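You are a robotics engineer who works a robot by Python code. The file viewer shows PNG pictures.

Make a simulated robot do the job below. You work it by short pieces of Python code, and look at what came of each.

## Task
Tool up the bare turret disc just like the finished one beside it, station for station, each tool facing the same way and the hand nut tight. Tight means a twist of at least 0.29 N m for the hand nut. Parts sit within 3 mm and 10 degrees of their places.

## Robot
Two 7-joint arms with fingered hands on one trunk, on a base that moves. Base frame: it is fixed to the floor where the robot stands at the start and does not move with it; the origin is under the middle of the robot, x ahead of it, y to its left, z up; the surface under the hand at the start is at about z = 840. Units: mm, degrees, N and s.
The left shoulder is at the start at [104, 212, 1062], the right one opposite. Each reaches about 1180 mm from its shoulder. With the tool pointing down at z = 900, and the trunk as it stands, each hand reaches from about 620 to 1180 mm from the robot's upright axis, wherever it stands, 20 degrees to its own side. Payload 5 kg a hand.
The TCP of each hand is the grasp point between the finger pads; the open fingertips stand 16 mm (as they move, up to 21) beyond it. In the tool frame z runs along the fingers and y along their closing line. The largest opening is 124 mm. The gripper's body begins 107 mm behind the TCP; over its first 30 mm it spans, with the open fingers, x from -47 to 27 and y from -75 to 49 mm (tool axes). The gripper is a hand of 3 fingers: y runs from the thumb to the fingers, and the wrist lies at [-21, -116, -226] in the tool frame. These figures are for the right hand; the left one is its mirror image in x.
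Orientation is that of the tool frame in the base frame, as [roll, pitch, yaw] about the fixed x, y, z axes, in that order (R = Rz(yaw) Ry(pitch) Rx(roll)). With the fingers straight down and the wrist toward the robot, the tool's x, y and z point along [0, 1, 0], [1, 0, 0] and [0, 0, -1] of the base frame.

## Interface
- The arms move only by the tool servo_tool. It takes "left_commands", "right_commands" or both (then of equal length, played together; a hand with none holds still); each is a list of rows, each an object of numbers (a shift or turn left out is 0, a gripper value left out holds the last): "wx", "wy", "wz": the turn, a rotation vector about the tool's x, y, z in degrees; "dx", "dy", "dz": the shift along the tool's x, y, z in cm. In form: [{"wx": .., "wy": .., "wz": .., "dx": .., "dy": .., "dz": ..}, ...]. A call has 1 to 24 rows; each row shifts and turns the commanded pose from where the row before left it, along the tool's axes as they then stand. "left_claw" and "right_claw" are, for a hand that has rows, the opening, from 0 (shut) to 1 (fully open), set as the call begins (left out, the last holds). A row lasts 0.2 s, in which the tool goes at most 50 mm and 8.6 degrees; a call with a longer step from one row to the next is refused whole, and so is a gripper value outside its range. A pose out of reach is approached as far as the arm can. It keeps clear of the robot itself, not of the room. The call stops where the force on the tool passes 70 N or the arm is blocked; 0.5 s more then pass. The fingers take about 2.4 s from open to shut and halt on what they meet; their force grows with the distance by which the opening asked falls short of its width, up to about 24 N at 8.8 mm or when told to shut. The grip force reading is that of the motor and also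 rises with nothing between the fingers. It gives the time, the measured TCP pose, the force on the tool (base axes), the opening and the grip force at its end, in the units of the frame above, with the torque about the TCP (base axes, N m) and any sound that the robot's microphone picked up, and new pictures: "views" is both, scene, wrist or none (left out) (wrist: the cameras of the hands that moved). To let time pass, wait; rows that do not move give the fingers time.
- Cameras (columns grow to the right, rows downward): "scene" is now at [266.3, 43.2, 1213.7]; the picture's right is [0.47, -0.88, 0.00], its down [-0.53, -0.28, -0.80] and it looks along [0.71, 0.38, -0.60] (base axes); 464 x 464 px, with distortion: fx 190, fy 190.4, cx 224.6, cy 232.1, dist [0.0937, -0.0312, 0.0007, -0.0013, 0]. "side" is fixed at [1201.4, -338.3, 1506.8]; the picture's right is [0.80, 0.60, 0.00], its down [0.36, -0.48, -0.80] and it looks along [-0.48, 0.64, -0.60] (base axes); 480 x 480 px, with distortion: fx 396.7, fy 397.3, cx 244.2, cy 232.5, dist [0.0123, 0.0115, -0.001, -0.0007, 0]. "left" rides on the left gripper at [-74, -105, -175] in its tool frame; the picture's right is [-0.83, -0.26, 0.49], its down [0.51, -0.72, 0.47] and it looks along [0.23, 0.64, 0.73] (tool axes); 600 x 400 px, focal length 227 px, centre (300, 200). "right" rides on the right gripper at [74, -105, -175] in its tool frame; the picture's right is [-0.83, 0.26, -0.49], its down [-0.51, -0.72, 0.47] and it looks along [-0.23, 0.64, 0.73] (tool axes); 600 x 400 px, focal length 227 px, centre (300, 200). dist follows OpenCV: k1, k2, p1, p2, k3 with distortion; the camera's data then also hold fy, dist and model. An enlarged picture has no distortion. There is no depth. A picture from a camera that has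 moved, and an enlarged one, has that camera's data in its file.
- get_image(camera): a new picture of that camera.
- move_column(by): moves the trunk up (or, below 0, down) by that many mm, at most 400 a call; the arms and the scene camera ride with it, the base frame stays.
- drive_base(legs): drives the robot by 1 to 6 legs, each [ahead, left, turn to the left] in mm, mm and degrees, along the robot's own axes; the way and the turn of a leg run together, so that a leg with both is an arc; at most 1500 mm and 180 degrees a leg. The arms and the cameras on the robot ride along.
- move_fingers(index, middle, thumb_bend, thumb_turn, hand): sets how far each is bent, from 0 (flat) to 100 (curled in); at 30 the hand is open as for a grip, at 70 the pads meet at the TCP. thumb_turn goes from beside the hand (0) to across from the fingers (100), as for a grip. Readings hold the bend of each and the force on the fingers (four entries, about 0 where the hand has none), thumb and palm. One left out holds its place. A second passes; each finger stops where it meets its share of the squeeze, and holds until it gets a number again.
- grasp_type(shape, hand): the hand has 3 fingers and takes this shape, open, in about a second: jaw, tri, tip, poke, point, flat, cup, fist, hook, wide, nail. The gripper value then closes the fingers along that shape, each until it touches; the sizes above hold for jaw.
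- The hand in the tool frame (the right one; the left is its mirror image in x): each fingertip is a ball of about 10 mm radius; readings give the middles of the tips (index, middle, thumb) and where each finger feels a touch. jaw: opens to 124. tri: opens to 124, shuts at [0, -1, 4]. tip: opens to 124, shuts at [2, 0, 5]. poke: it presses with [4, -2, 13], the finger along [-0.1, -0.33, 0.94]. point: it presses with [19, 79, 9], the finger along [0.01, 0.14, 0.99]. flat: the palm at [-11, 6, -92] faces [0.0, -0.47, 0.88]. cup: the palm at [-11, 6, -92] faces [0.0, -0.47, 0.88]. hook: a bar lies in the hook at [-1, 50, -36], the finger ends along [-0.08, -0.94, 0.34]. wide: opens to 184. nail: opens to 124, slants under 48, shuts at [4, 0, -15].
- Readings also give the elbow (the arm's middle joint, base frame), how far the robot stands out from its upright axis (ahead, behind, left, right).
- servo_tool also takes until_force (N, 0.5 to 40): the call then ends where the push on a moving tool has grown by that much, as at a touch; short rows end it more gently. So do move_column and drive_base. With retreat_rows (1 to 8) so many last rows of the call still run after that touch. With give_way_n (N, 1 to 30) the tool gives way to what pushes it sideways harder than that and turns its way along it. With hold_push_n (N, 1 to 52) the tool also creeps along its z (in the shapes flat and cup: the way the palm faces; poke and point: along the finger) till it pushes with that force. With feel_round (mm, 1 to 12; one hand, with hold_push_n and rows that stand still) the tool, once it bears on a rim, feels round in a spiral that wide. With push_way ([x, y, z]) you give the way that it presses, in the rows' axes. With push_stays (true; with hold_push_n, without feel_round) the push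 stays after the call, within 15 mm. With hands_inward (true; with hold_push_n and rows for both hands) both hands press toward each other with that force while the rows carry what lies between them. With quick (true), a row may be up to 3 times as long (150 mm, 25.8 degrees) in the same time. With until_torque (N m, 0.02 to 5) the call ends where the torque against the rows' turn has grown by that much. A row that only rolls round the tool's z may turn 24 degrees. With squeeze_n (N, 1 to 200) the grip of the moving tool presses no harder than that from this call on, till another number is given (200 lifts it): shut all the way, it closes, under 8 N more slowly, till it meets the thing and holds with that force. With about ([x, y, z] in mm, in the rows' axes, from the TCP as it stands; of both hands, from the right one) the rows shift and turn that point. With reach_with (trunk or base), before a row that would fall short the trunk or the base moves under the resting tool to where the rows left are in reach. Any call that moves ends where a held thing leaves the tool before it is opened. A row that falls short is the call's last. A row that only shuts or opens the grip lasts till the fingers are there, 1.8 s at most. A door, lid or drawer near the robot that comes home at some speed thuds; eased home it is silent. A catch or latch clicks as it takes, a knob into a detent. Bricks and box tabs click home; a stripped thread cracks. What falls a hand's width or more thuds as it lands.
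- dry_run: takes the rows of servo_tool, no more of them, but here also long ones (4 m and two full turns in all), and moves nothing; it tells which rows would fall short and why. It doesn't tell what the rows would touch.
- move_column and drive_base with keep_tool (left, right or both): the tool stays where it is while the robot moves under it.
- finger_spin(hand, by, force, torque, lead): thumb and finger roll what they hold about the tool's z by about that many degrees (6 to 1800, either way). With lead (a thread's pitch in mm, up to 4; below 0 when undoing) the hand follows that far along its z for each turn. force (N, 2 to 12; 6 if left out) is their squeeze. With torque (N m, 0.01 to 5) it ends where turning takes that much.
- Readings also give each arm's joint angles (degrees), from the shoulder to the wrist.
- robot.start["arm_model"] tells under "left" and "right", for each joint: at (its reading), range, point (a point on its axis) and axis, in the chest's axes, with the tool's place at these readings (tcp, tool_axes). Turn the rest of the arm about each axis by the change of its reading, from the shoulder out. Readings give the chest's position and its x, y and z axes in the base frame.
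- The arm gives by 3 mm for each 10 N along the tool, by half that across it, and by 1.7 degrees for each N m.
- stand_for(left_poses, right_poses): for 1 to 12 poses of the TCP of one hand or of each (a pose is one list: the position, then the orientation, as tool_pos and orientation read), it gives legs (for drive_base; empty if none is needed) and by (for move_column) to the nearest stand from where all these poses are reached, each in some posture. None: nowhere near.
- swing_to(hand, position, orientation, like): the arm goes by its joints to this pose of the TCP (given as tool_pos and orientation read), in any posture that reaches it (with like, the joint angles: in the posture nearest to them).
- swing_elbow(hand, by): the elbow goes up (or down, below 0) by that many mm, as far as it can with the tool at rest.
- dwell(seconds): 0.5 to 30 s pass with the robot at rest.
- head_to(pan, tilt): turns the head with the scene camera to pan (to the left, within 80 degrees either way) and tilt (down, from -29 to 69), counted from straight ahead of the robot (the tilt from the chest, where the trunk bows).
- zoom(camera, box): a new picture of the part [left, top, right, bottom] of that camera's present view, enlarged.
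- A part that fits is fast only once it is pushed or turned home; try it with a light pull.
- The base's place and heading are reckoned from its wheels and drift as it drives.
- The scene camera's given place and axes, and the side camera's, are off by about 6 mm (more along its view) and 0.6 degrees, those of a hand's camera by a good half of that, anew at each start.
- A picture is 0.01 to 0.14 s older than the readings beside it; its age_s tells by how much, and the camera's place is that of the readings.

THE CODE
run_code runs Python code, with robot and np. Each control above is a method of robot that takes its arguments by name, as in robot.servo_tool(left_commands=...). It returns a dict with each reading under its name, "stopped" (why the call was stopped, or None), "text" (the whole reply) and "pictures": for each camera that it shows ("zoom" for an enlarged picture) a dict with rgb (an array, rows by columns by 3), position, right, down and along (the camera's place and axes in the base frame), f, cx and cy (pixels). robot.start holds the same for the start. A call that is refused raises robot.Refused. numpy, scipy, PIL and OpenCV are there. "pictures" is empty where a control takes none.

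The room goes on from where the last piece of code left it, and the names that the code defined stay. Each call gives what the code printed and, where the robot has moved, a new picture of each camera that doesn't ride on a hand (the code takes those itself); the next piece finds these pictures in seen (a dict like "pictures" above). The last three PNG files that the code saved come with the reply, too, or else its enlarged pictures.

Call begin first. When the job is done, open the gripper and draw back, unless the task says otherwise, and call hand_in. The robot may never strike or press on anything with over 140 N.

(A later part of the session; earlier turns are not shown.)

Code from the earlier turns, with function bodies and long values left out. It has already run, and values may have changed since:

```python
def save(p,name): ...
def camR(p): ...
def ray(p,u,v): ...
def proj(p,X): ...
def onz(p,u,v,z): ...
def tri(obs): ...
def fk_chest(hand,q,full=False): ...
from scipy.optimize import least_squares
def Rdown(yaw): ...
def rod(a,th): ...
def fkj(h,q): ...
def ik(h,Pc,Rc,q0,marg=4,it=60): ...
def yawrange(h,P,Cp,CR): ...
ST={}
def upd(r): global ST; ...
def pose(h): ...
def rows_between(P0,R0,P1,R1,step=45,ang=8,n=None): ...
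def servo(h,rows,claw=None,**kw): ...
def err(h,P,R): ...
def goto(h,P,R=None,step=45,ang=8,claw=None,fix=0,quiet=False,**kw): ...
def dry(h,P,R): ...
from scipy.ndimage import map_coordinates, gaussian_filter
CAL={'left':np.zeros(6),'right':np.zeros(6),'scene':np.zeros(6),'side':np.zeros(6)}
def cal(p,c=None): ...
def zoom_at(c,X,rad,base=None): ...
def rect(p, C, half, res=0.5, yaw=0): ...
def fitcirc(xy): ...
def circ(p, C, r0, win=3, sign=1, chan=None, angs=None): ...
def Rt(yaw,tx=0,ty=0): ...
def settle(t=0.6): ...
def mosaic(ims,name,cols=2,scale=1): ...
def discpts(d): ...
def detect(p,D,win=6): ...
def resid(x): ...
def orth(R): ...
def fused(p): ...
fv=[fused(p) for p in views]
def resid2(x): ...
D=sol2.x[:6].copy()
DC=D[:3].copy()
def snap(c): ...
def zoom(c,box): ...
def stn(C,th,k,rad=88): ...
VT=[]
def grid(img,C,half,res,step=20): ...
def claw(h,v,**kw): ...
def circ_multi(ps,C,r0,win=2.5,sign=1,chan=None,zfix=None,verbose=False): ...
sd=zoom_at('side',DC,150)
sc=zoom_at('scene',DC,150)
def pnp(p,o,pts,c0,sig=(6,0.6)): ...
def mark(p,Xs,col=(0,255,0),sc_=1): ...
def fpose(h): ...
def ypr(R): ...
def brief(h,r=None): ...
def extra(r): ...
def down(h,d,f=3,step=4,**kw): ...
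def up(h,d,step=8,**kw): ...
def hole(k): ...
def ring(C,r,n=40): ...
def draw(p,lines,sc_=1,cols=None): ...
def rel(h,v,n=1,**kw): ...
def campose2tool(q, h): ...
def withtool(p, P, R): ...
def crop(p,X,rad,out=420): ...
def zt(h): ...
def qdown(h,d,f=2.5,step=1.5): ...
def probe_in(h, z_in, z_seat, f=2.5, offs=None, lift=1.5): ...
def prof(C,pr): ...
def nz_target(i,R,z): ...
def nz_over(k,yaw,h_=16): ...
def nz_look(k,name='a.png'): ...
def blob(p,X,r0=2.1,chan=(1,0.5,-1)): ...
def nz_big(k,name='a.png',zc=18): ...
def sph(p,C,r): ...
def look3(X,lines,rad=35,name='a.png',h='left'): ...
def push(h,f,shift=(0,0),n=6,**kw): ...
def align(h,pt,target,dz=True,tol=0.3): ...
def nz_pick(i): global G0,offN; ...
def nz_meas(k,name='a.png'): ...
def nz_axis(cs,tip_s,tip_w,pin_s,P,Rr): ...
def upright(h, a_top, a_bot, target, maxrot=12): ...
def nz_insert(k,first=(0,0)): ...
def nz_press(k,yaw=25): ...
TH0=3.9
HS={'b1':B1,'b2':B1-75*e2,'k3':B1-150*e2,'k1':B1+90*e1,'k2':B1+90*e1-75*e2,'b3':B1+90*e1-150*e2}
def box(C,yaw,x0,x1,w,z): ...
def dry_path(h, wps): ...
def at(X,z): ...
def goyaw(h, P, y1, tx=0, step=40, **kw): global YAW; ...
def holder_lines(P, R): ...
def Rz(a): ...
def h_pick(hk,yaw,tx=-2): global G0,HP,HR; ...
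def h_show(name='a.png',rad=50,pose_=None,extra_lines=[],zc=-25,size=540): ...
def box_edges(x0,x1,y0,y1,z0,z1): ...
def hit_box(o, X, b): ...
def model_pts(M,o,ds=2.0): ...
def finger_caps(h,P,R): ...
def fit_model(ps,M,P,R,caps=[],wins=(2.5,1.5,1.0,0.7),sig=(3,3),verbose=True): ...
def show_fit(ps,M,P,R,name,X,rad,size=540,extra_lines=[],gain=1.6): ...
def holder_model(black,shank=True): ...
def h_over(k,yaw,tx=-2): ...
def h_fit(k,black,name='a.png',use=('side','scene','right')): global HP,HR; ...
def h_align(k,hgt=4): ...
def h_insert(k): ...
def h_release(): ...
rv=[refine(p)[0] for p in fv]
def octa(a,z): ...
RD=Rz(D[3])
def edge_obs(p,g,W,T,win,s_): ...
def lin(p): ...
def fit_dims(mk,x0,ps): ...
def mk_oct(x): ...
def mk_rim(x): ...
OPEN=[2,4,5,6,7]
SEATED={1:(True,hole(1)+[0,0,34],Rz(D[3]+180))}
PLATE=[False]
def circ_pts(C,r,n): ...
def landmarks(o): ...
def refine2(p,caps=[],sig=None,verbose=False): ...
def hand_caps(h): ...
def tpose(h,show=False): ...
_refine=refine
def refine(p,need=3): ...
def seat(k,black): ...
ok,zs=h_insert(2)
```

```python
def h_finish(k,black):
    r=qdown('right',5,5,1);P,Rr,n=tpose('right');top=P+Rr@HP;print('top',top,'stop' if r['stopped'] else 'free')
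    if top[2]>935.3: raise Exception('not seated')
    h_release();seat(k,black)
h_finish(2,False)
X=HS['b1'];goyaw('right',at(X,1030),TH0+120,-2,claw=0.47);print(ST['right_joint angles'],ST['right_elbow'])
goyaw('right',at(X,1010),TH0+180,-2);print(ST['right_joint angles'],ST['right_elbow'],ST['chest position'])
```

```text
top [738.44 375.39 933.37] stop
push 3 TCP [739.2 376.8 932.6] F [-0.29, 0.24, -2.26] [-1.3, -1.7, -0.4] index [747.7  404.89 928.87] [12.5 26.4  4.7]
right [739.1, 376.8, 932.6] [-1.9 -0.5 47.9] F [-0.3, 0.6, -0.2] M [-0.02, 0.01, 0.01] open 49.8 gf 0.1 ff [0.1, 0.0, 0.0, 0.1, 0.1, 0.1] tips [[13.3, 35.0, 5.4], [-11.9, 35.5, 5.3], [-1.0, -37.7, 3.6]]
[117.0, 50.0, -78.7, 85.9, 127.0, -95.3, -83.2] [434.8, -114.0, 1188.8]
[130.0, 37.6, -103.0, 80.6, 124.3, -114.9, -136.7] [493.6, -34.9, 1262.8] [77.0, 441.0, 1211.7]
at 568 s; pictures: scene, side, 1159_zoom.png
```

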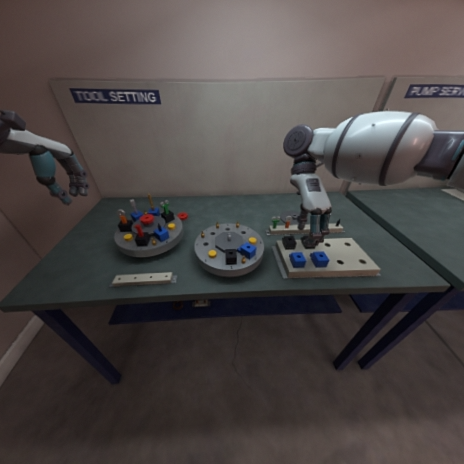

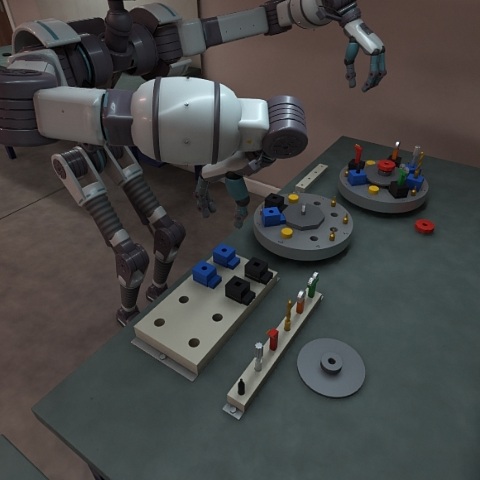

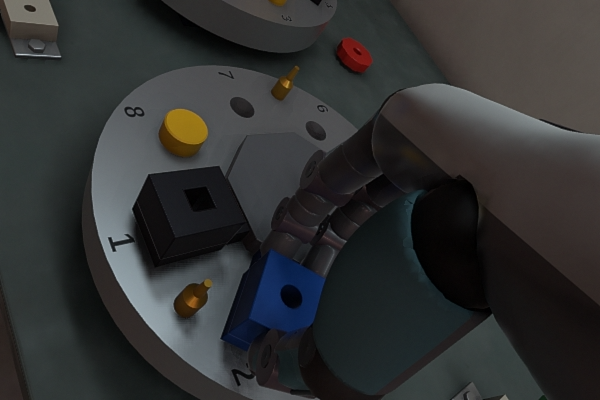

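```python
h_pick('b1',TH0+180,0)
up('right',10,2);r=up('right',40,5);brief('right')
h_over(5,TH0,0)
h_fit(5,False)
```

```text
right [722.2, 205.7, 908.1] [   0.    -0.3 -175.9] F [0.0, 0.4, 0.0] M [0.0, 0.02, -0.01] open 56.1 gf 0.1 ff [0.0, 0.1, 0.0, 0.1, 0.0, 0.0] tips [[12.6, 39.0, 5.1], [-12.0, 39.4, 5.2], [0.3, -39.6, 3.7]]
  > right_touch: [[11.9, 20.2, 6.4], [-13.2, 20.6, 4.2], [-0.2, -21.0, 4.5]]
right [722.9, 206.9, 907.0] [  -0.3    0.2 -176.1] F [-1.1, -0.5, 0.8] M [-0.09, 0.1, -0.06] open 32.7 gf 20.5 ff [12.1, 8.2, 0.0, 0.1, 18.7, 0.0] tips [[12.0, 26.1, 6.5], [-12.3, 27.5, 5.1], [-0.6, -29.0, 4.5]]
holder in tool [ 0.2   0.15 -1.27] yaw [  -0.28    0.21 -176.06]
right [723.0, 206.4, 957.7] [  -0.1    0.3 -175.9] F [0.1, -0.1, -5.4] M [-0.02, 0.01, -0.02] open 33.2 gf 19.5 ff [11.0, 8.3, 0.1, 0.0, 19.4, 0.0] tips [[11.9, 26.1, 5.0], [-11.6, 27.6, 4.8], [1.3, -29.3, 4.3]]
right [883.7, 447.4, 969.2] [-0.2 -0.1  4.2] F [0.3, -0.6, -4.0] M [0.01, -0.01, 0.0] open 33.8 gf 20.0 ff [11.5, 7.4, 0.1, 0.1, 19.0, 0.0] tips [[11.9, 26.1, 5.0], [-13.2, 27.7, 4.0], [0.9, -29.2, 3.0]]
refine2 right [-0.08  0.72 -1.11  0.01 -0.04 -0.03] 201 185
tpose 185 [882.57 447.9  969.63] [-0.26 -0.14  4.03] reading [883.7, 447.4, 969.2]
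fit shift [-0.76 -1.01 -0.3 ] turn [-1.2  -0.09  0.01] n [210, 199, 163] median res 0.14
shank end [882.   446.19 909.6 ] hole [883.71 447.58 899.79] tilt [-0.06  0.85] yaw err 0.08165398613948582
at 590 s; pictures: scene, side, a.png
```

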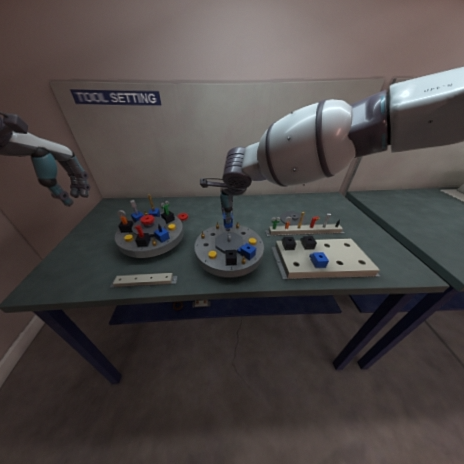

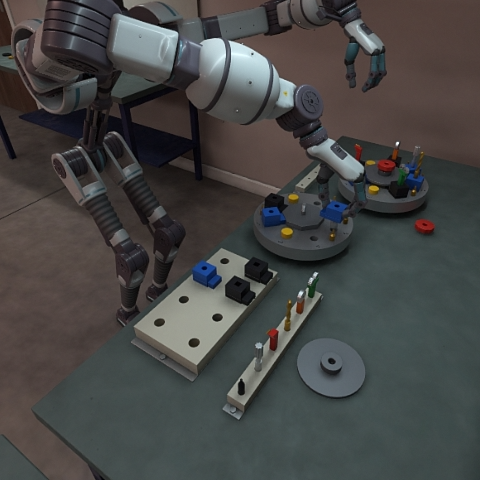

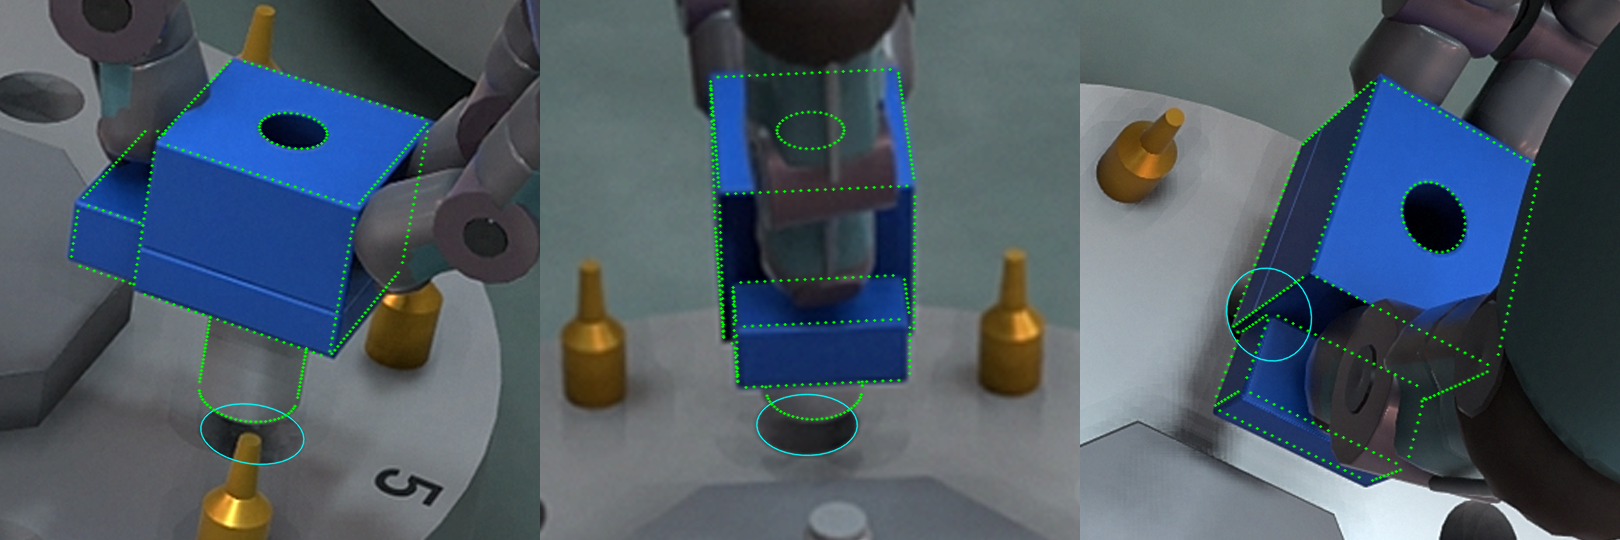

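```python
ok,zs=h_insert(5)
if ok:
    h_finish(5,False)
    print(ST['right_joint angles'],ST['right_elbow'])
    print(dry_path('right',[(at(HS['b2'],1010),184),(at(HS['b2'],906),184),(at(HS['b2'],1030),184),(at(hole(6),1030),49),(at(hole(6),931),49)]))
    X=hole(5)+[0,0,34]
    ps_=[zoom_at(c,X,60) for c in('side','right')];ps_[1]=withtool(ps_[1],*tpose('right')[:2])
    show_fit(ps_,holder_model(False,False),X,SEATED[5][2],'a.png',X-[0,0,15],50)
```

```text
aligned [883.56 447.55 904.26] target [883.71 447.58 903.79] n 173 [-0.29 -0.65  4.04]
rot err [ 0.35  0.05 -0.08]
seat z 932.9408207381767
  try [0. 0.] -> [884.4, 448.7, 932.3] F [-0.4, 0.0, -4.0] open 33.6 stop
ok True top [883.49 448.09 933.84]
right [884.4, 448.7, 932.3] [-0.2 -0.6  4.1] F [-0.4, 0.0, -4.0] M [0.01, -0.02, 0.01] open 33.6 gf 20.3 ff [10.8, 8.1, 0.1, 0.1, 18.9, 0.1] tips [[11.9, 26.1, 5.0], [-13.2, 27.7, 4.0], [-0.2, -29.6, 2.6]]
top [883.65 448.12 933.77] stop
push 3 TCP [884.6 448.7 932.2] F [-0.65, -0.04, -1.96] [-0.9, -0.8, -2.1] index [909.8  462.49 927.46] [11.9 26.1  5. ]
right [885.2, 449.0, 932.6] [-0.3 -0.6  4.1] F [0.1, -0.6, -0.2] M [0.02, -0.01, 0.0] open 52.6 gf 0.1 ff [0.1, 0.0, 0.1, 0.0, 0.1, 0.0] tips [[11.7, 36.2, 4.6], [-12.7, 36.2, 5.6], [-1.5, -37.2, 3.0]]
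[141.8, 23.1, -119.6, 90.2, 74.1, -53.1, 73.1] [520.6, 74.2, 1369.2]
every row is in reach
at 604 s; pictures: scene, side, a.png
```

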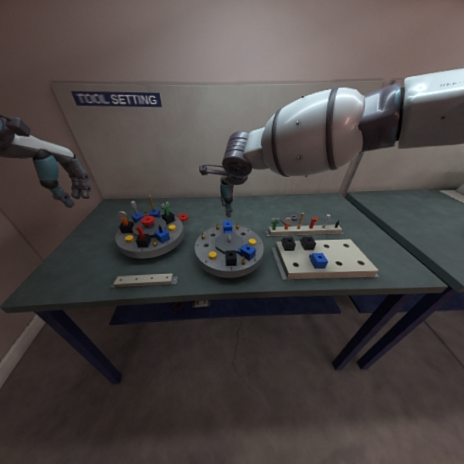

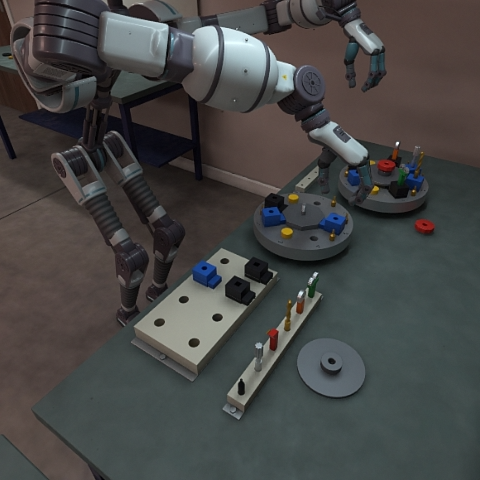

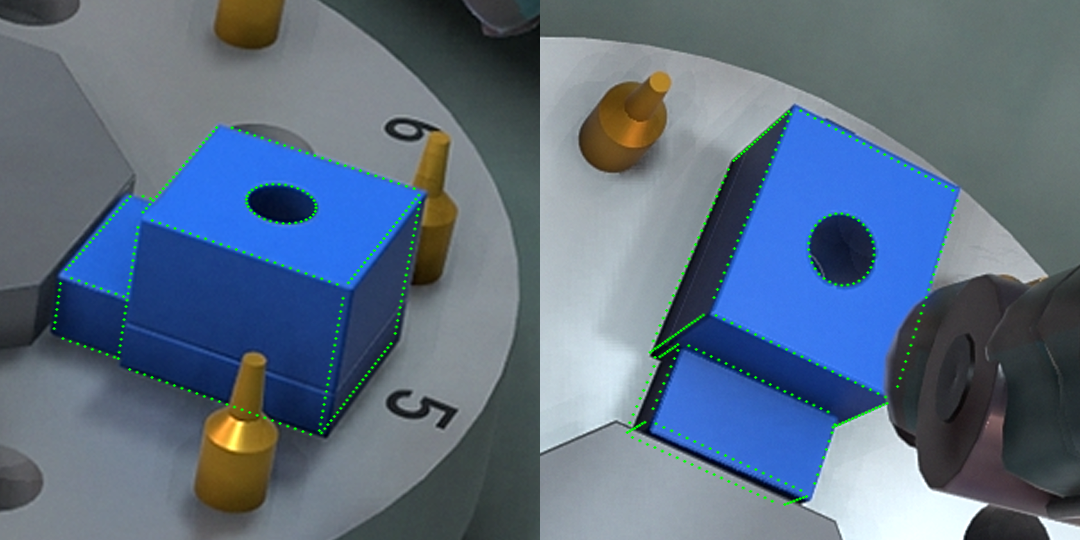

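```python
goyaw('right',at(HS['b2'],1030),TH0+180,0,claw=0.47)
h_pick('b2',TH0+180,0)
up('right',10,2);r=up('right',40,5);brief('right')
h_over(6,TH0+45,0)
h_fit(6,False);print(ST['right_joint angles'])
```

```text
right [725.8, 130.9, 906.2] [   0.     0.1 -176.3] F [0.1, 0.1, 0.4] M [0.01, 0.01, -0.03] open 57.7 gf 0.1 ff [0.0, 0.0, 0.1, 0.0, 0.0, 0.1] tips [[12.1, 39.4, 4.8], [-12.2, 38.7, 5.7], [-0.6, -40.1, 4.2]]
  > right_touch: [[12.2, 19.3, 5.5], [-13.4, 19.7, 4.9], [0.0, -20.8, 3.3]]
right [725.7, 131.1, 906.3] [   0.     0.1 -176.1] F [-1.0, 0.3, 0.1] M [-0.03, 0.03, 0.03] open 36.7 gf 19.9 ff [8.7, 10.2, 0.0, 0.0, 18.3, 0.0] tips [[12.0, 27.3, 4.5], [-13.3, 26.5, 5.2], [-0.3, -27.8, 2.6]]
holder in tool [-1.22 -1.66 -2.14] yaw [  -0.03    0.05 -176.16]
right [726.1, 130.6, 955.3] [   0.1    0.  -176.3] F [0.9, 0.2, -4.6] M [0.01, 0.0, -0.02] open 36.4 gf 20.7 ff [8.2, 9.6, 0.0, 0.0, 17.8, 0.0] tips [[12.0, 27.3, 4.5], [-13.3, 26.5, 5.2], [1.1, -28.4, 2.4]]
right [853.9, 509.5, 969.5] [-0.1  0.1 49. ] F [-0.1, -0.2, -5.0] M [0.03, 0.0, 0.0] open 34.4 gf 19.9 ff [8.5, 8.7, 0.1, 0.0, 17.2, 0.0] tips [[12.0, 27.3, 4.5], [-12.5, 27.0, 3.9], [1.5, -29.1, 4.2]]
refine2 right [-1.12  1.03 -0.45  0.05 -0.12  0.01] 215 194
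tpose 194 [852.92 507.88 968.57] [-0.2   0.21 48.92] reading [853.9, 509.5, 969.5]
fit shift [ 0.69  1.12 -0.96] turn [ 0.33 -0.57 -0.88] n [243, 219, 162] median res 0.14
shank end [854.27 507.3  908.76] hole [853.75 507.89 899.79] tilt [-0.8  -0.34] yaw err -0.8256667517403002
[141.7, 20.3, -126.0, 86.5, 107.7, -28.6, 10.6]
at 631 s; pictures: scene, side, a.png
```

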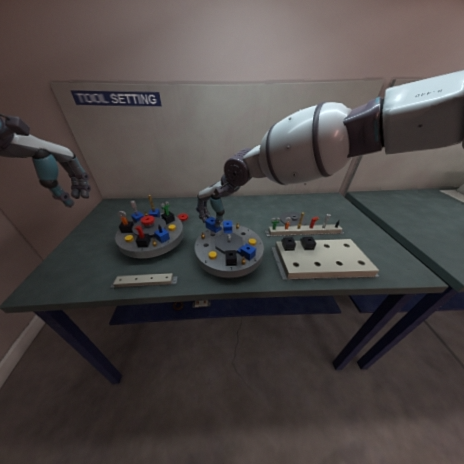

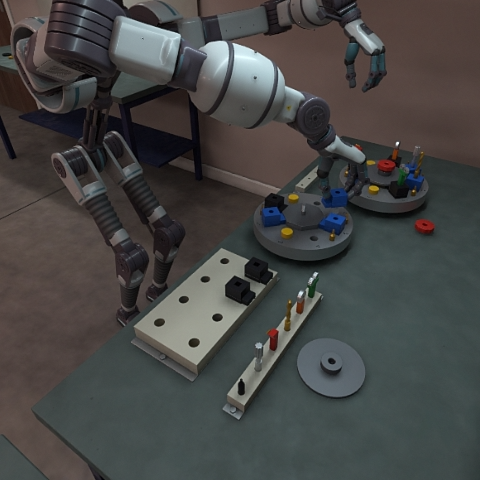

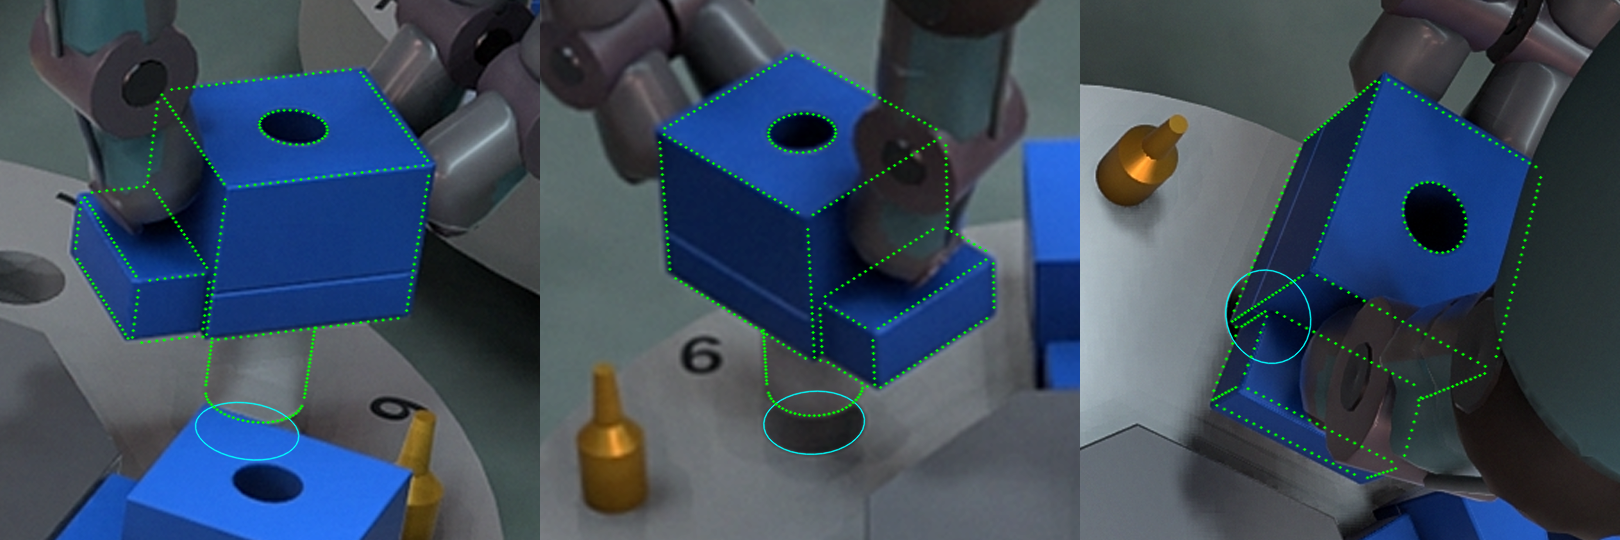

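```python
ok,zs=h_insert(6)
if ok:
    h_finish(6,False)
    print(ST['right_joint angles'],ST['right_elbow'])
    for k,hk,y0,y1 in [(4,'k1',4,139),(7,'k2',4,-86),(4,'k1',184,-41),(7,'k2',184,94)]:
        print(k,hk,y0,y1,dry_path('right',[(at(HS[hk],1000),y0),(at(HS[hk],906),y0),(at(HS[hk],1030),y0),(at(hole(k),1030),y1),(at(hole(k),931),y1)]))
    X=hole(6)+[0,0,34]
    ps_=[zoom_at(c,X,60) for c in('side','right')];ps_[1]=withtool(ps_[1],*tpose('right')[:2])
    show_fit(ps_,holder_model(False,False),X,SEATED[6][2],'a.png',X-[0,0,15],50)
```

```text
aligned [853.68 507.49 903.57] target [853.75 507.89 903.79] n 178 [ 0.35 -0.39 49.7 ]
rot err [-0.33 -0.01  0.05]
seat z 931.7324354753781
  try [0. 0.] -> [853.6, 509.7, 932.0] F [1.7, -0.5, -4.1] open 34.4 free
ok True top [853.3  507.68 933.95]
right [853.6, 509.7, 932.0] [ 0.2 -0.4 49.8] F [1.7, -0.5, -4.1] M [0.0, -0.09, -0.02] open 34.4 gf 20.0 ff [8.9, 9.4, 0.0, 0.1, 17.3, 0.1] tips [[12.0, 27.3, 4.5], [-11.4, 27.5, 4.3], [1.6, -28.8, 4.8]]
top [853.3  507.85 933.5 ] stop
push 3 TCP [853.9 509.9 931.8] F [-0.39, 0.26, -1.76] [-0.1, 0.3, -2.4] index [863.16 537.48 927.63] [10.6 27.1  4.1]
right [853.8, 509.3, 931.2] [ 0.2 -0.4 49.8] F [-0.4, -1.1, -0.1] M [0.02, 0.01, 0.01] open 53.2 gf 0.1 ff [0.0, 0.0, 0.1, 0.1, 0.0, 0.0] tips [[11.8, 36.1, 5.1], [-12.1, 35.9, 4.8], [0.3, -37.0, 2.5]]
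[142.7, 21.1, -123.0, 85.5, 111.5, -33.0, 6.6] [522.9, 87.5, 1375.7]
4 k1 4 139 every row is in reach
7 k2 4 -86 every row is in reach
4 k1 184 -41 every row is in reach
7 k2 184 94 every row is in reach
at 647 s; pictures: scene, side, a.png
```

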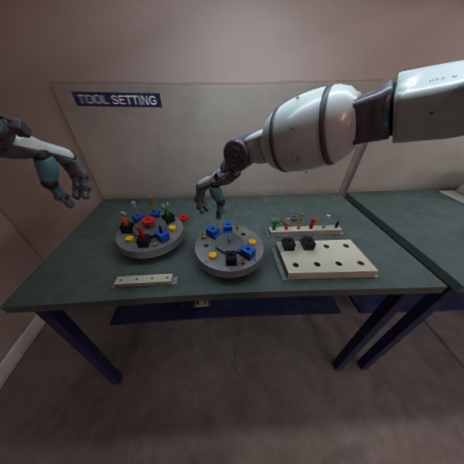

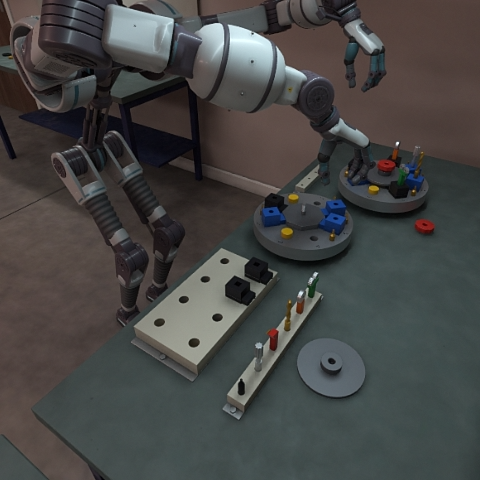

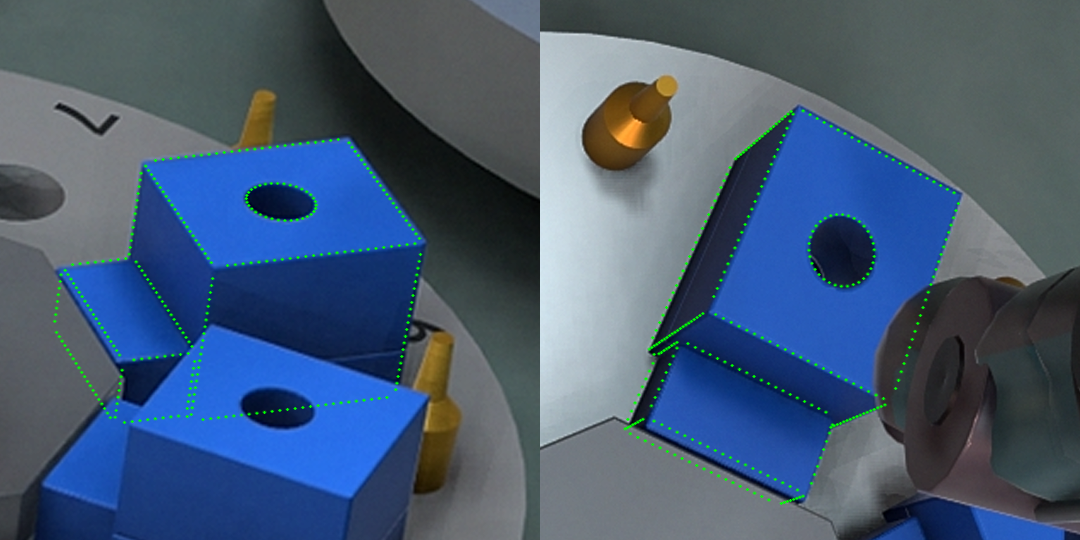

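```python
goyaw('right',at(HS['k1'],1030),TH0,-2,claw=0.47)
h_pick('k1',TH0)
up('right',10,2);r=up('right',40,5);brief('right')
h_over(4,TH0+135)
h_fit(4,True);print(ST['right_joint angles'])
```

```text
right [812.4, 212.1, 906.6] [-2.3  0.2  3.5] F [-0.1, 0.1, -0.1] M [0.01, -0.03, 0.0] open 57.2 gf 0.1 ff [0.1, 0.0, 0.1, 0.0, 0.1, 0.1] tips [[13.2, 38.6, 5.2], [-12.3, 38.3, 5.4], [-0.3, -39.9, 2.8]]
  > right_touch: [[12.5, 19.7, 3.9], [-13.0, 19.4, 3.3], [-0.9, -21.9, 3.9]]
right [811.9, 212.0, 906.5] [-2.1  0.3  3.6] F [-0.9, -1.5, 1.0] M [0.0, 0.04, 0.04] open 36.0 gf 20.1 ff [9.4, 9.4, 0.0, 0.0, 19.0, 0.0] tips [[12.3, 26.5, 4.8], [-13.0, 26.1, 4.3], [0.1, -30.0, 2.9]]
holder in tool [-0.66  0.37 -2.66] yaw [-2.16  0.32  3.61]
right [812.5, 212.5, 955.6] [-2.1  0.3  3.6] F [-0.1, 0.1, -4.6] M [0.04, -0.01, -0.05] open 35.6 gf 20.0 ff [9.2, 9.3, 0.1, 0.0, 18.3, 0.0] tips [[13.3, 26.0, 5.1], [-12.5, 26.0, 4.8], [0.1, -30.0, 2.9]]
right [863.0, 385.0, 969.1] [ -1.9  -0.1 139.1] F [0.1, 0.7, -4.3] M [0.0, -0.02, 0.01] open 35.5 gf 20.2 ff [9.0, 9.3, 0.1, 0.1, 18.1, 0.0] tips [[13.3, 26.0, 5.1], [-12.5, 26.0, 4.8], [0.1, -30.0, 2.9]]
refine2 right [-1.47  0.33 -0.9   0.07 -0.01 -0.  ] 268 212
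tpose 212 [862.67 382.09 969.08] [ -1.85  -0.07 138.99] reading [863.0, 385.0, 969.1]
fit shift [ 0.91 -0.01 -1.29] turn [0.07 0.11 0.5 ] n [189, 175, 151] median res 0.14
shank end [863.67 382.32 909.46] hole [862.26 383.75 899.79] tilt [0.13 0.43] yaw err 0.857664407022753
[121.2, 16.2, -94.7, 45.3, 130.8, -100.2, -106.8]
at 671 s; pictures: scene, side, a.png
```

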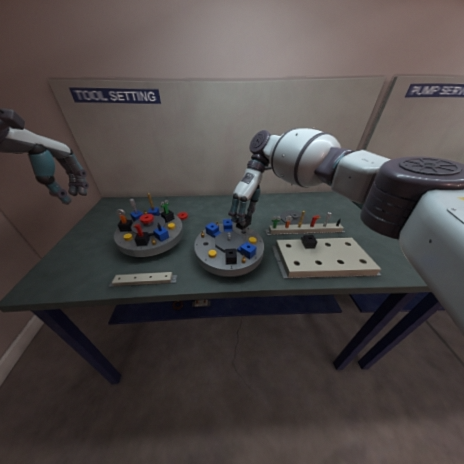

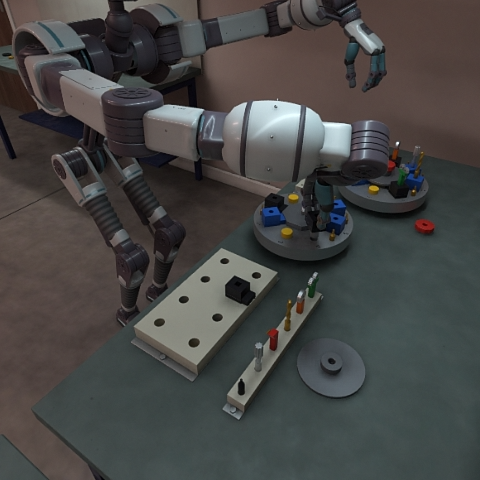

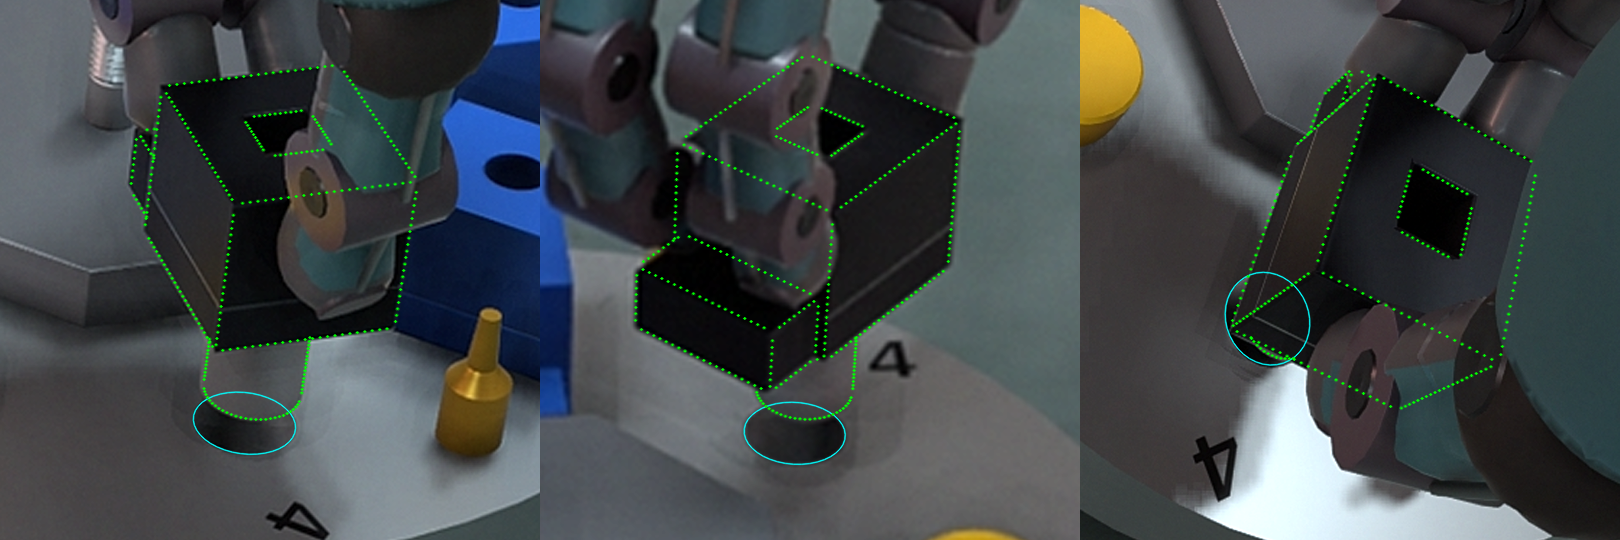

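```python
ok,zs=h_insert(4)
if ok:
    h_finish(4,True)
    X=hole(4)+[0,0,34]
    ps_=[zoom_at(c,X,60) for c in('side','right')];ps_[1]=withtool(ps_[1],*tpose('right')[:2])
    show_fit(ps_,holder_model(True,False),X,SEATED[4][2],'a.png',X-[0,0,15],50)
    goyaw('right',at(HS['k2'],1030),TH0,-2,claw=0.47)
    print(ST['right_joint angles'],ST['right_elbow'])
    for k,hk,y0,y1 in [(7,'k2',4,-86),(7,'k2',184,94)]:
        print(k,hk,y0,y1,dry_path('right',[(at(HS[hk],1000),y0),(at(HS[hk],906),y0),(at(HS[hk],1030),y0),(at(hole(k),1030),y1),(at(hole(k),931),y1)]))
```

```text
aligned [862.43 383.84 903.31] target [862.26 383.75 903.79] n 196 [ -2.38   0.43 137.9 ]
rot err [-0.3  -0.19  0.23]
seat z 932.7899778823344
  try [0. 0.] -> [861.5, 383.7, 958.9] F [0.7, 0.5, -4.7] open 34.0 stop
  try [0.8 0. ] -> [861.4, 383.2, 960.8] F [0.0, 0.4, -4.3] open 34.0 stop
  try [-0.4   0.69] -> [861.7, 385.8, 959.0] F [0.5, -1.0, -4.0] open 34.4 stop
  try [-0.4  -0.69] -> [861.2, 381.9, 960.0] F [-0.3, -0.1, -3.1] open 34.4 stop
  try [0.4  0.69] -> [862.6, 384.2, 933.7] F [-1.5, 0.5, -4.4] open 34.3 stop
ok True top [863.6  383.32 934.37]
right [862.6, 384.2, 933.7] [ -2.4   0.3 137.8] F [-1.5, 0.5, -4.4] M [0.0, 0.03, 0.02] open 34.3 gf 19.5 ff [8.8, 10.0, 0.0, 0.0, 17.7, 0.0] tips [[13.9, 25.8, 5.4], [-13.0, 26.2, 5.2], [0.0, -30.2, 2.6]]
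top [863.19 383.25 933.83] stop
push 3 TCP [862.2 384.  933.3] F [-0.93, 0.49, -1.91] [-0.9, 0.7, -2.9] index [833.62 391.18 928.87] [13.9 25.8  5.4]
right [862.4, 383.9, 930.9] [ -2.4   0.4 137.8] F [-0.2, -0.3, 0.1] M [0.01, -0.03, -0.03] open 52.3 gf 0.1 ff [0.1, 0.1, 0.0, 0.0, 0.0, 0.1] tips [[12.3, 36.2, 5.3], [-12.1, 36.4, 5.0], [-0.4, -36.6, 3.4]]
[142.0, 60.4, -112.8, 106.1, 70.0, -55.7, 50.3] [353.2, -168.8, 1290.4]
7 k2 4 -86 every row is in reach
7 k2 184 94 every row is in reach
at 700 s; pictures: scene, side, a.png
```

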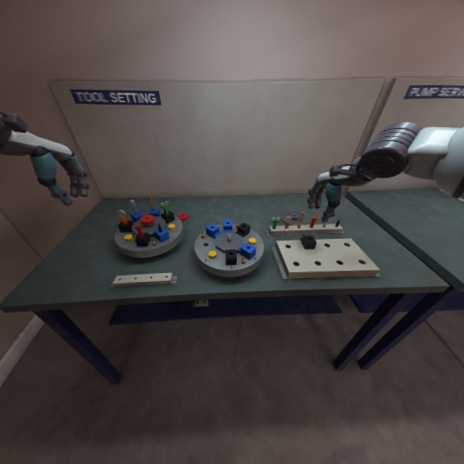

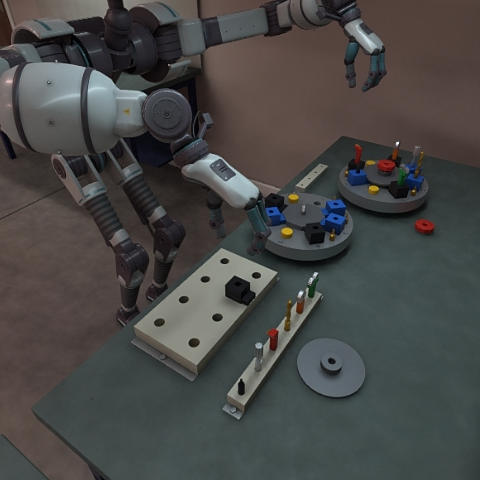

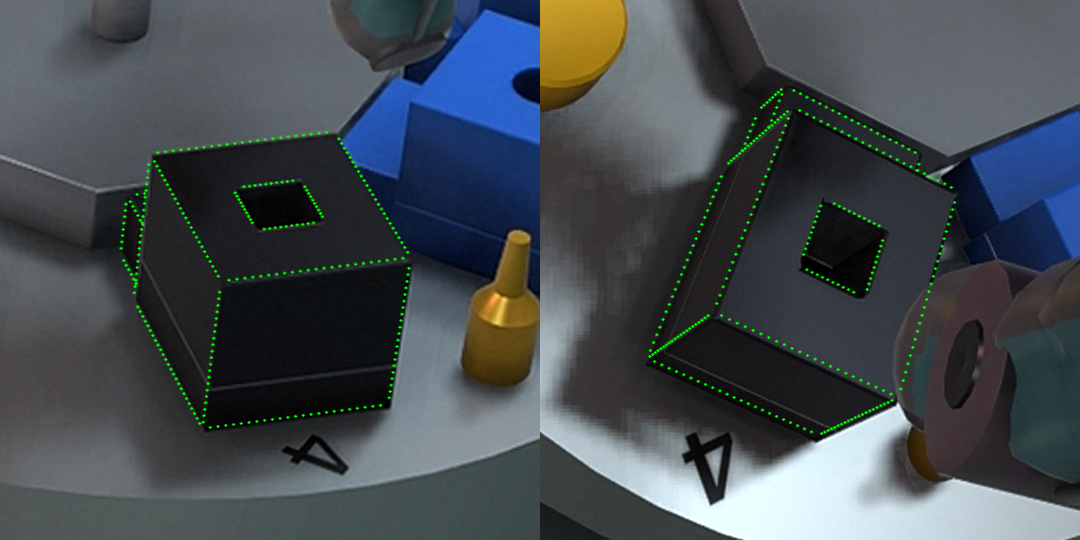

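```python
goto('left',[700,960,1150],Rt(0),quiet=True)
h_pick('k2',TH0)
up('right',10,2);r=up('right',40,5);brief('right')
h_over(7,TH0-90)
h_fit(7,True);print(ST['right_joint angles'],ST['right_elbow'])
```

```text
right [816.1, 138.6, 905.3] [-2.1 -0.3  4. ] F [-0.5, 0.3, 0.5] M [0.01, -0.01, 0.01] open 56.7 gf 0.0 ff [0.0, 0.1, 0.1, 0.0, 0.0, 0.1] tips [[12.5, 38.9, 4.4], [-12.0, 38.8, 5.5], [-0.3, -40.2, 3.2]]
  > right_touch: [[13.7, 20.3, 5.9], [-13.5, 20.2, 4.2], [-0.2, -20.8, 4.2]]
right [816.5, 138.8, 905.2] [-1.9 -0.3  4. ] F [0.2, -0.3, 0.1] M [-0.02, 0.04, 0.0] open 34.8 gf 20.0 ff [9.8, 9.7, 0.1, 0.0, 19.5, 0.0] tips [[11.8, 26.7, 4.8], [-13.1, 26.4, 5.6], [-0.5, -28.3, 2.7]]
holder in tool [-2.05  0.49 -3.36] yaw [-1.92 -0.35  4.01]
right [817.5, 137.1, 955.2] [-1.9 -0.3  4. ] F [-0.6, -0.3, -4.0] M [0.01, -0.02, 0.01] open 33.2 gf 20.6 ff [9.8, 8.7, 0.0, 0.0, 18.5, 0.0] tips [[11.0, 26.2, 6.0], [-12.4, 27.1, 5.1], [-0.1, -29.5, 4.7]]
right [791.3, 530.6, 966.5] [ -2.   -0.3 -86.1] F [-0.2, -0.8, -4.1] M [0.0, -0.02, -0.01] open 33.1 gf 20.0 ff [9.9, 8.6, 0.1, 0.1, 18.4, 0.0] tips [[11.0, 26.2, 6.0], [-12.4, 27.1, 5.1], [-0.1, -29.5, 4.7]]
refine2 right [-0.19 -0.26 -0.19 -0.02 -0.02 -0.08] 330 246
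tpose 246 [792.33 530.02 966.65] [ -2.04  -0.34 -86.19] reading [791.3, 530.6, 966.5]
fit shift [ 1.26  0.35 -1.46] turn [ 0.56 -0.55  0.62] n [166, 227, 155] median res 0.13
shank end [792.12 530.34 907.56] hole [789.91 529.34 899.79] tilt [-0.54 -0.45] yaw err 0.3991313483426211
[134.6, -1.6, -115.7, 71.6, 95.8, -106.1, 152.9] [559.9, 276.7, 1316.9]
at 721 s; pictures: scene, side, a.png
```

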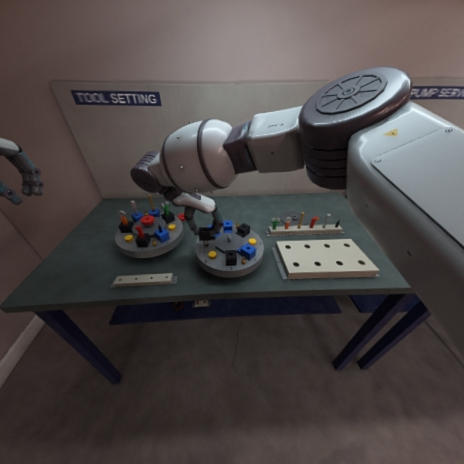

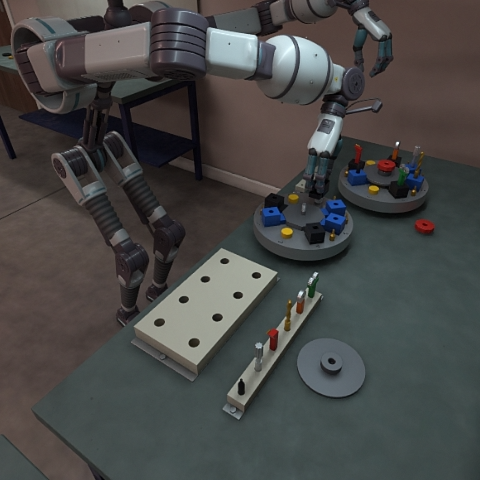

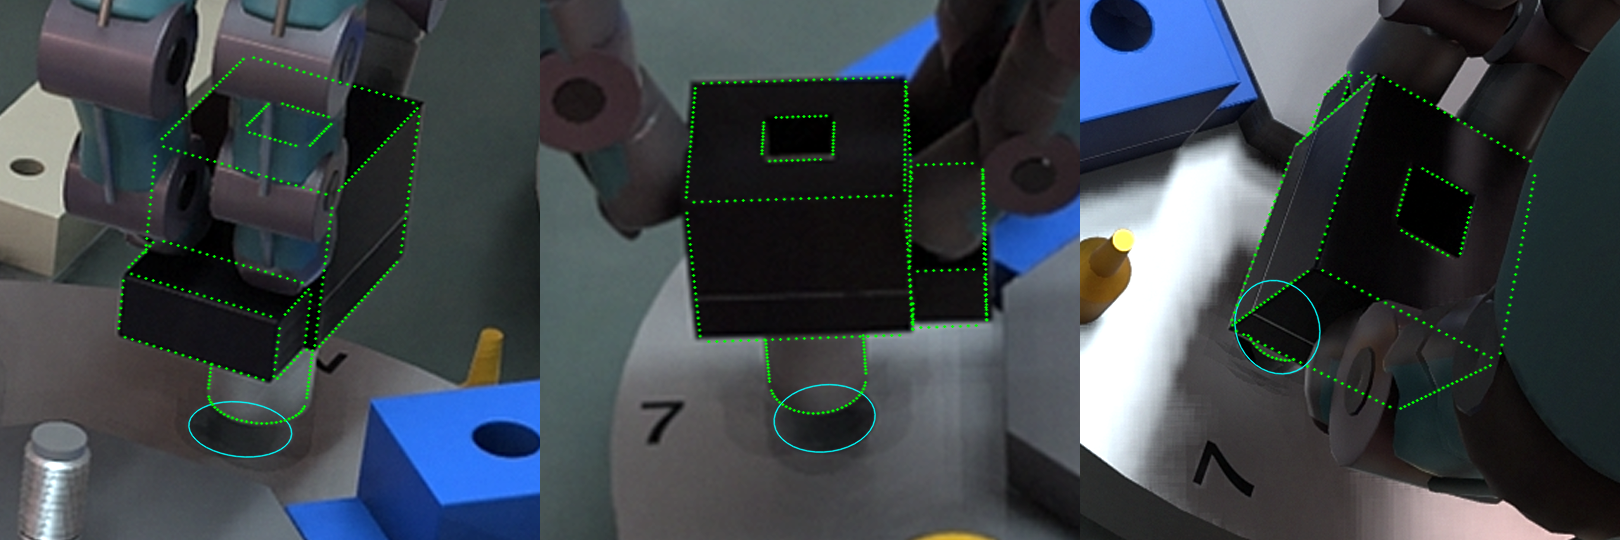

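```python
ok,zs=h_insert(7)
if ok:
    h_finish(7,True)
    goyaw('right',[850,330,1080],TH0,0);settle()
    p=zoom_at('right',DC,135);q,n=refine2(p,hand_caps('right'),verbose=True)
    P,Rr=campose2tool(q,'right');SV={}
    for k,(blk,X,R) in SEATED.items():
        ps_=[zoom_at('side',X,45),withtool(zoom_at('right',X,45),P,Rr)]
        Pf,Rf,ob=fit_model(ps_,holder_model(blk,False),X,R,[],wins=(1.5,1,0.7),sig=(1,1));SV[k]=(Pf,Rf);print(k,Pf)
    mosaic([np.clip(rect(q,DC+[0,0,25],140,0.4)*1.4,0,255),zoom_at('side',DC,140)],'a.png')
```

```text
aligned [790.21 529.06 903.98] target [789.91 529.34 903.79] n 255 [ -2.77   0.23 -86.73]
rot err [0.32 0.02 0.14]
seat z 932.2190716824543
  try [0. 0.] -> [788.1, 531.8, 931.7] F [1.2, -1.3, -0.2] open 33.0 stop
ok True top [789.77 529.72 932.81]
right [788.1, 531.8, 931.7] [ -2.6   0.5 -86.6] F [1.2, -1.3, -0.2] M [-0.01, 0.01, 0.0] open 33.0 gf 19.7 ff [10.4, 9.0, 0.1, 0.1, 18.9, 0.0] tips [[11.0, 26.2, 6.0], [-12.4, 27.1, 5.1], [-0.1, -29.5, 4.7]]
top [789.64 529.64 932.79] stop
push 3 TCP [787.9 531.7 931.8] F [0.01, -0.27, -1.91] [-0.1, -0.5, -2.2] index [800.37 505.93 926.92] [11.  26.2  6. ]
right [787.9, 531.7, 931.7] [ -2.7   0.3 -86.6] F [-0.8, 0.6, -0.1] M [-0.02, 0.01, -0.02] open 51.4 gf 0.0 ff [0.0, 0.0, 0.0, 0.0, 0.0, 0.0] tips [[11.9, 36.0, 4.8], [-12.1, 35.7, 4.7], [-0.1, -37.2, 3.6]]
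refine2 right [ 1.16 -0.28  0.5  -0.02  0.1   0.03] 613 471
fit shift [-0.09 -0.14 -0.27] turn [ 0.38 -0.04  0.14] n [187, 169] median res 0.11
1 [708.07 435.4  933.52]
fit shift [-0.05 -0.12 -0.04] turn [ 0.81  0.26 -0.15] n [211, 160] median res 0.11
2 [738.07 375.11 933.75]
fit shift [ 0.22 -0.14  0.04] turn [ 0.51 -1.06  0.7 ] n [196, 210] median res 0.14
5 [883.93 447.44 933.83]
fit shift [-0.11 -0.35  0.08] turn [ 0.92 -0.74  0.15] n [188, 160] median res 0.10
6 [853.63 507.54 933.87]
fit shift [ 0.54 -0.75 -0.08] turn [ 0.72  0.2  -0.12] n [203, 237] median res 0.13
4 [862.8  383.   933.71]
fit shift [-0.15  0.11 -0.31] turn [ 1.43  0.11 -0.59] n [171, 240] median res 0.12
7 [789.76 529.45 933.48]
at 741 s; pictures: scene, side, a.png
```

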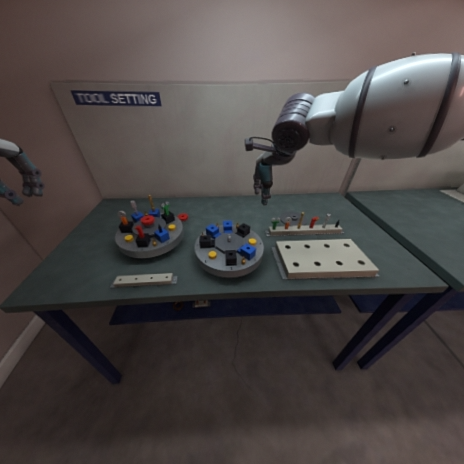

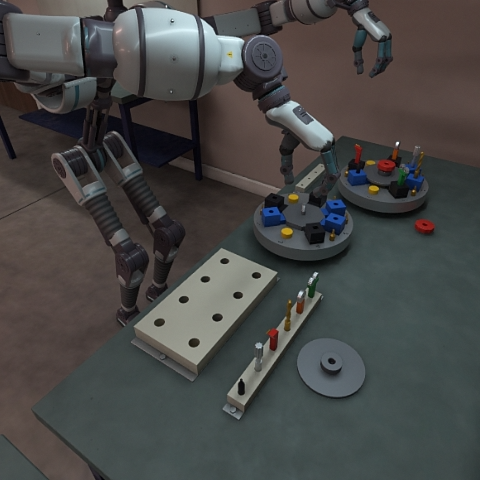

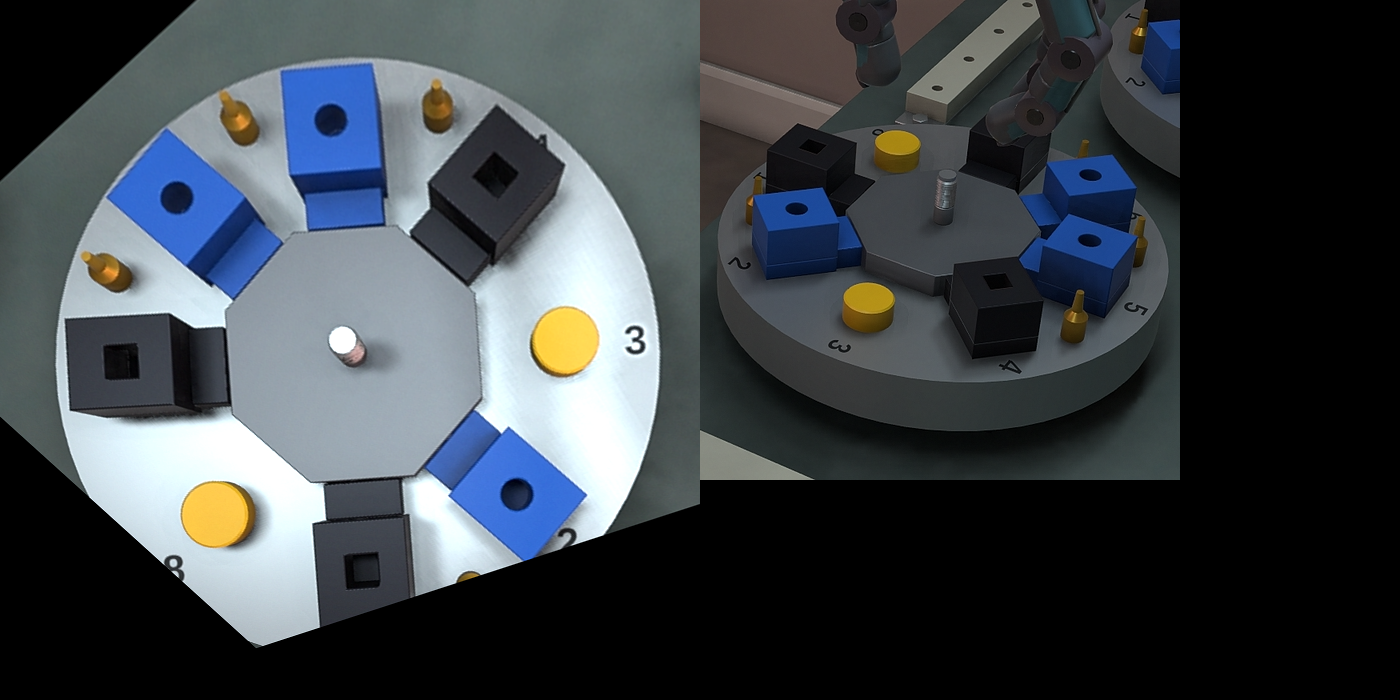

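```python
PC=np.array([1057.2,122,858.])
goyaw('right',[1010,60,1050],TH0,0,claw=0.5);settle()
b0=snap('right');pA=zoom_at('right',PC,75,b0)
pS=zoom_at('side',PC,75);pC=zoom_at('scene',PC,75)
print('hole',circ_multi([pA,pS,VT[1][2],VT[0][2]],PC,5.6,2.5))
mosaic([pA,pS,pC],'a.png',3)
TK={'green':(938.5,238),'orange':(942.3,184),'drill':(946.2,130),'red':(950,76),'reamer':(953.8,22),'punch':(957.5,-32)}
TA={k:zoom_at('right',[*v,905],40,b0) for k,v in TK.items()}
mosaic([np.clip(p['rgb']*1.4,0,255) for p in TA.values()],'b.png',3)
```

```text
hole (array([1053.42,  121.48,  860.04]), np.float64(6.64), [0.1, 0.4, 0.3])
at 744 s; pictures: scene, side, a.png, b.png
```

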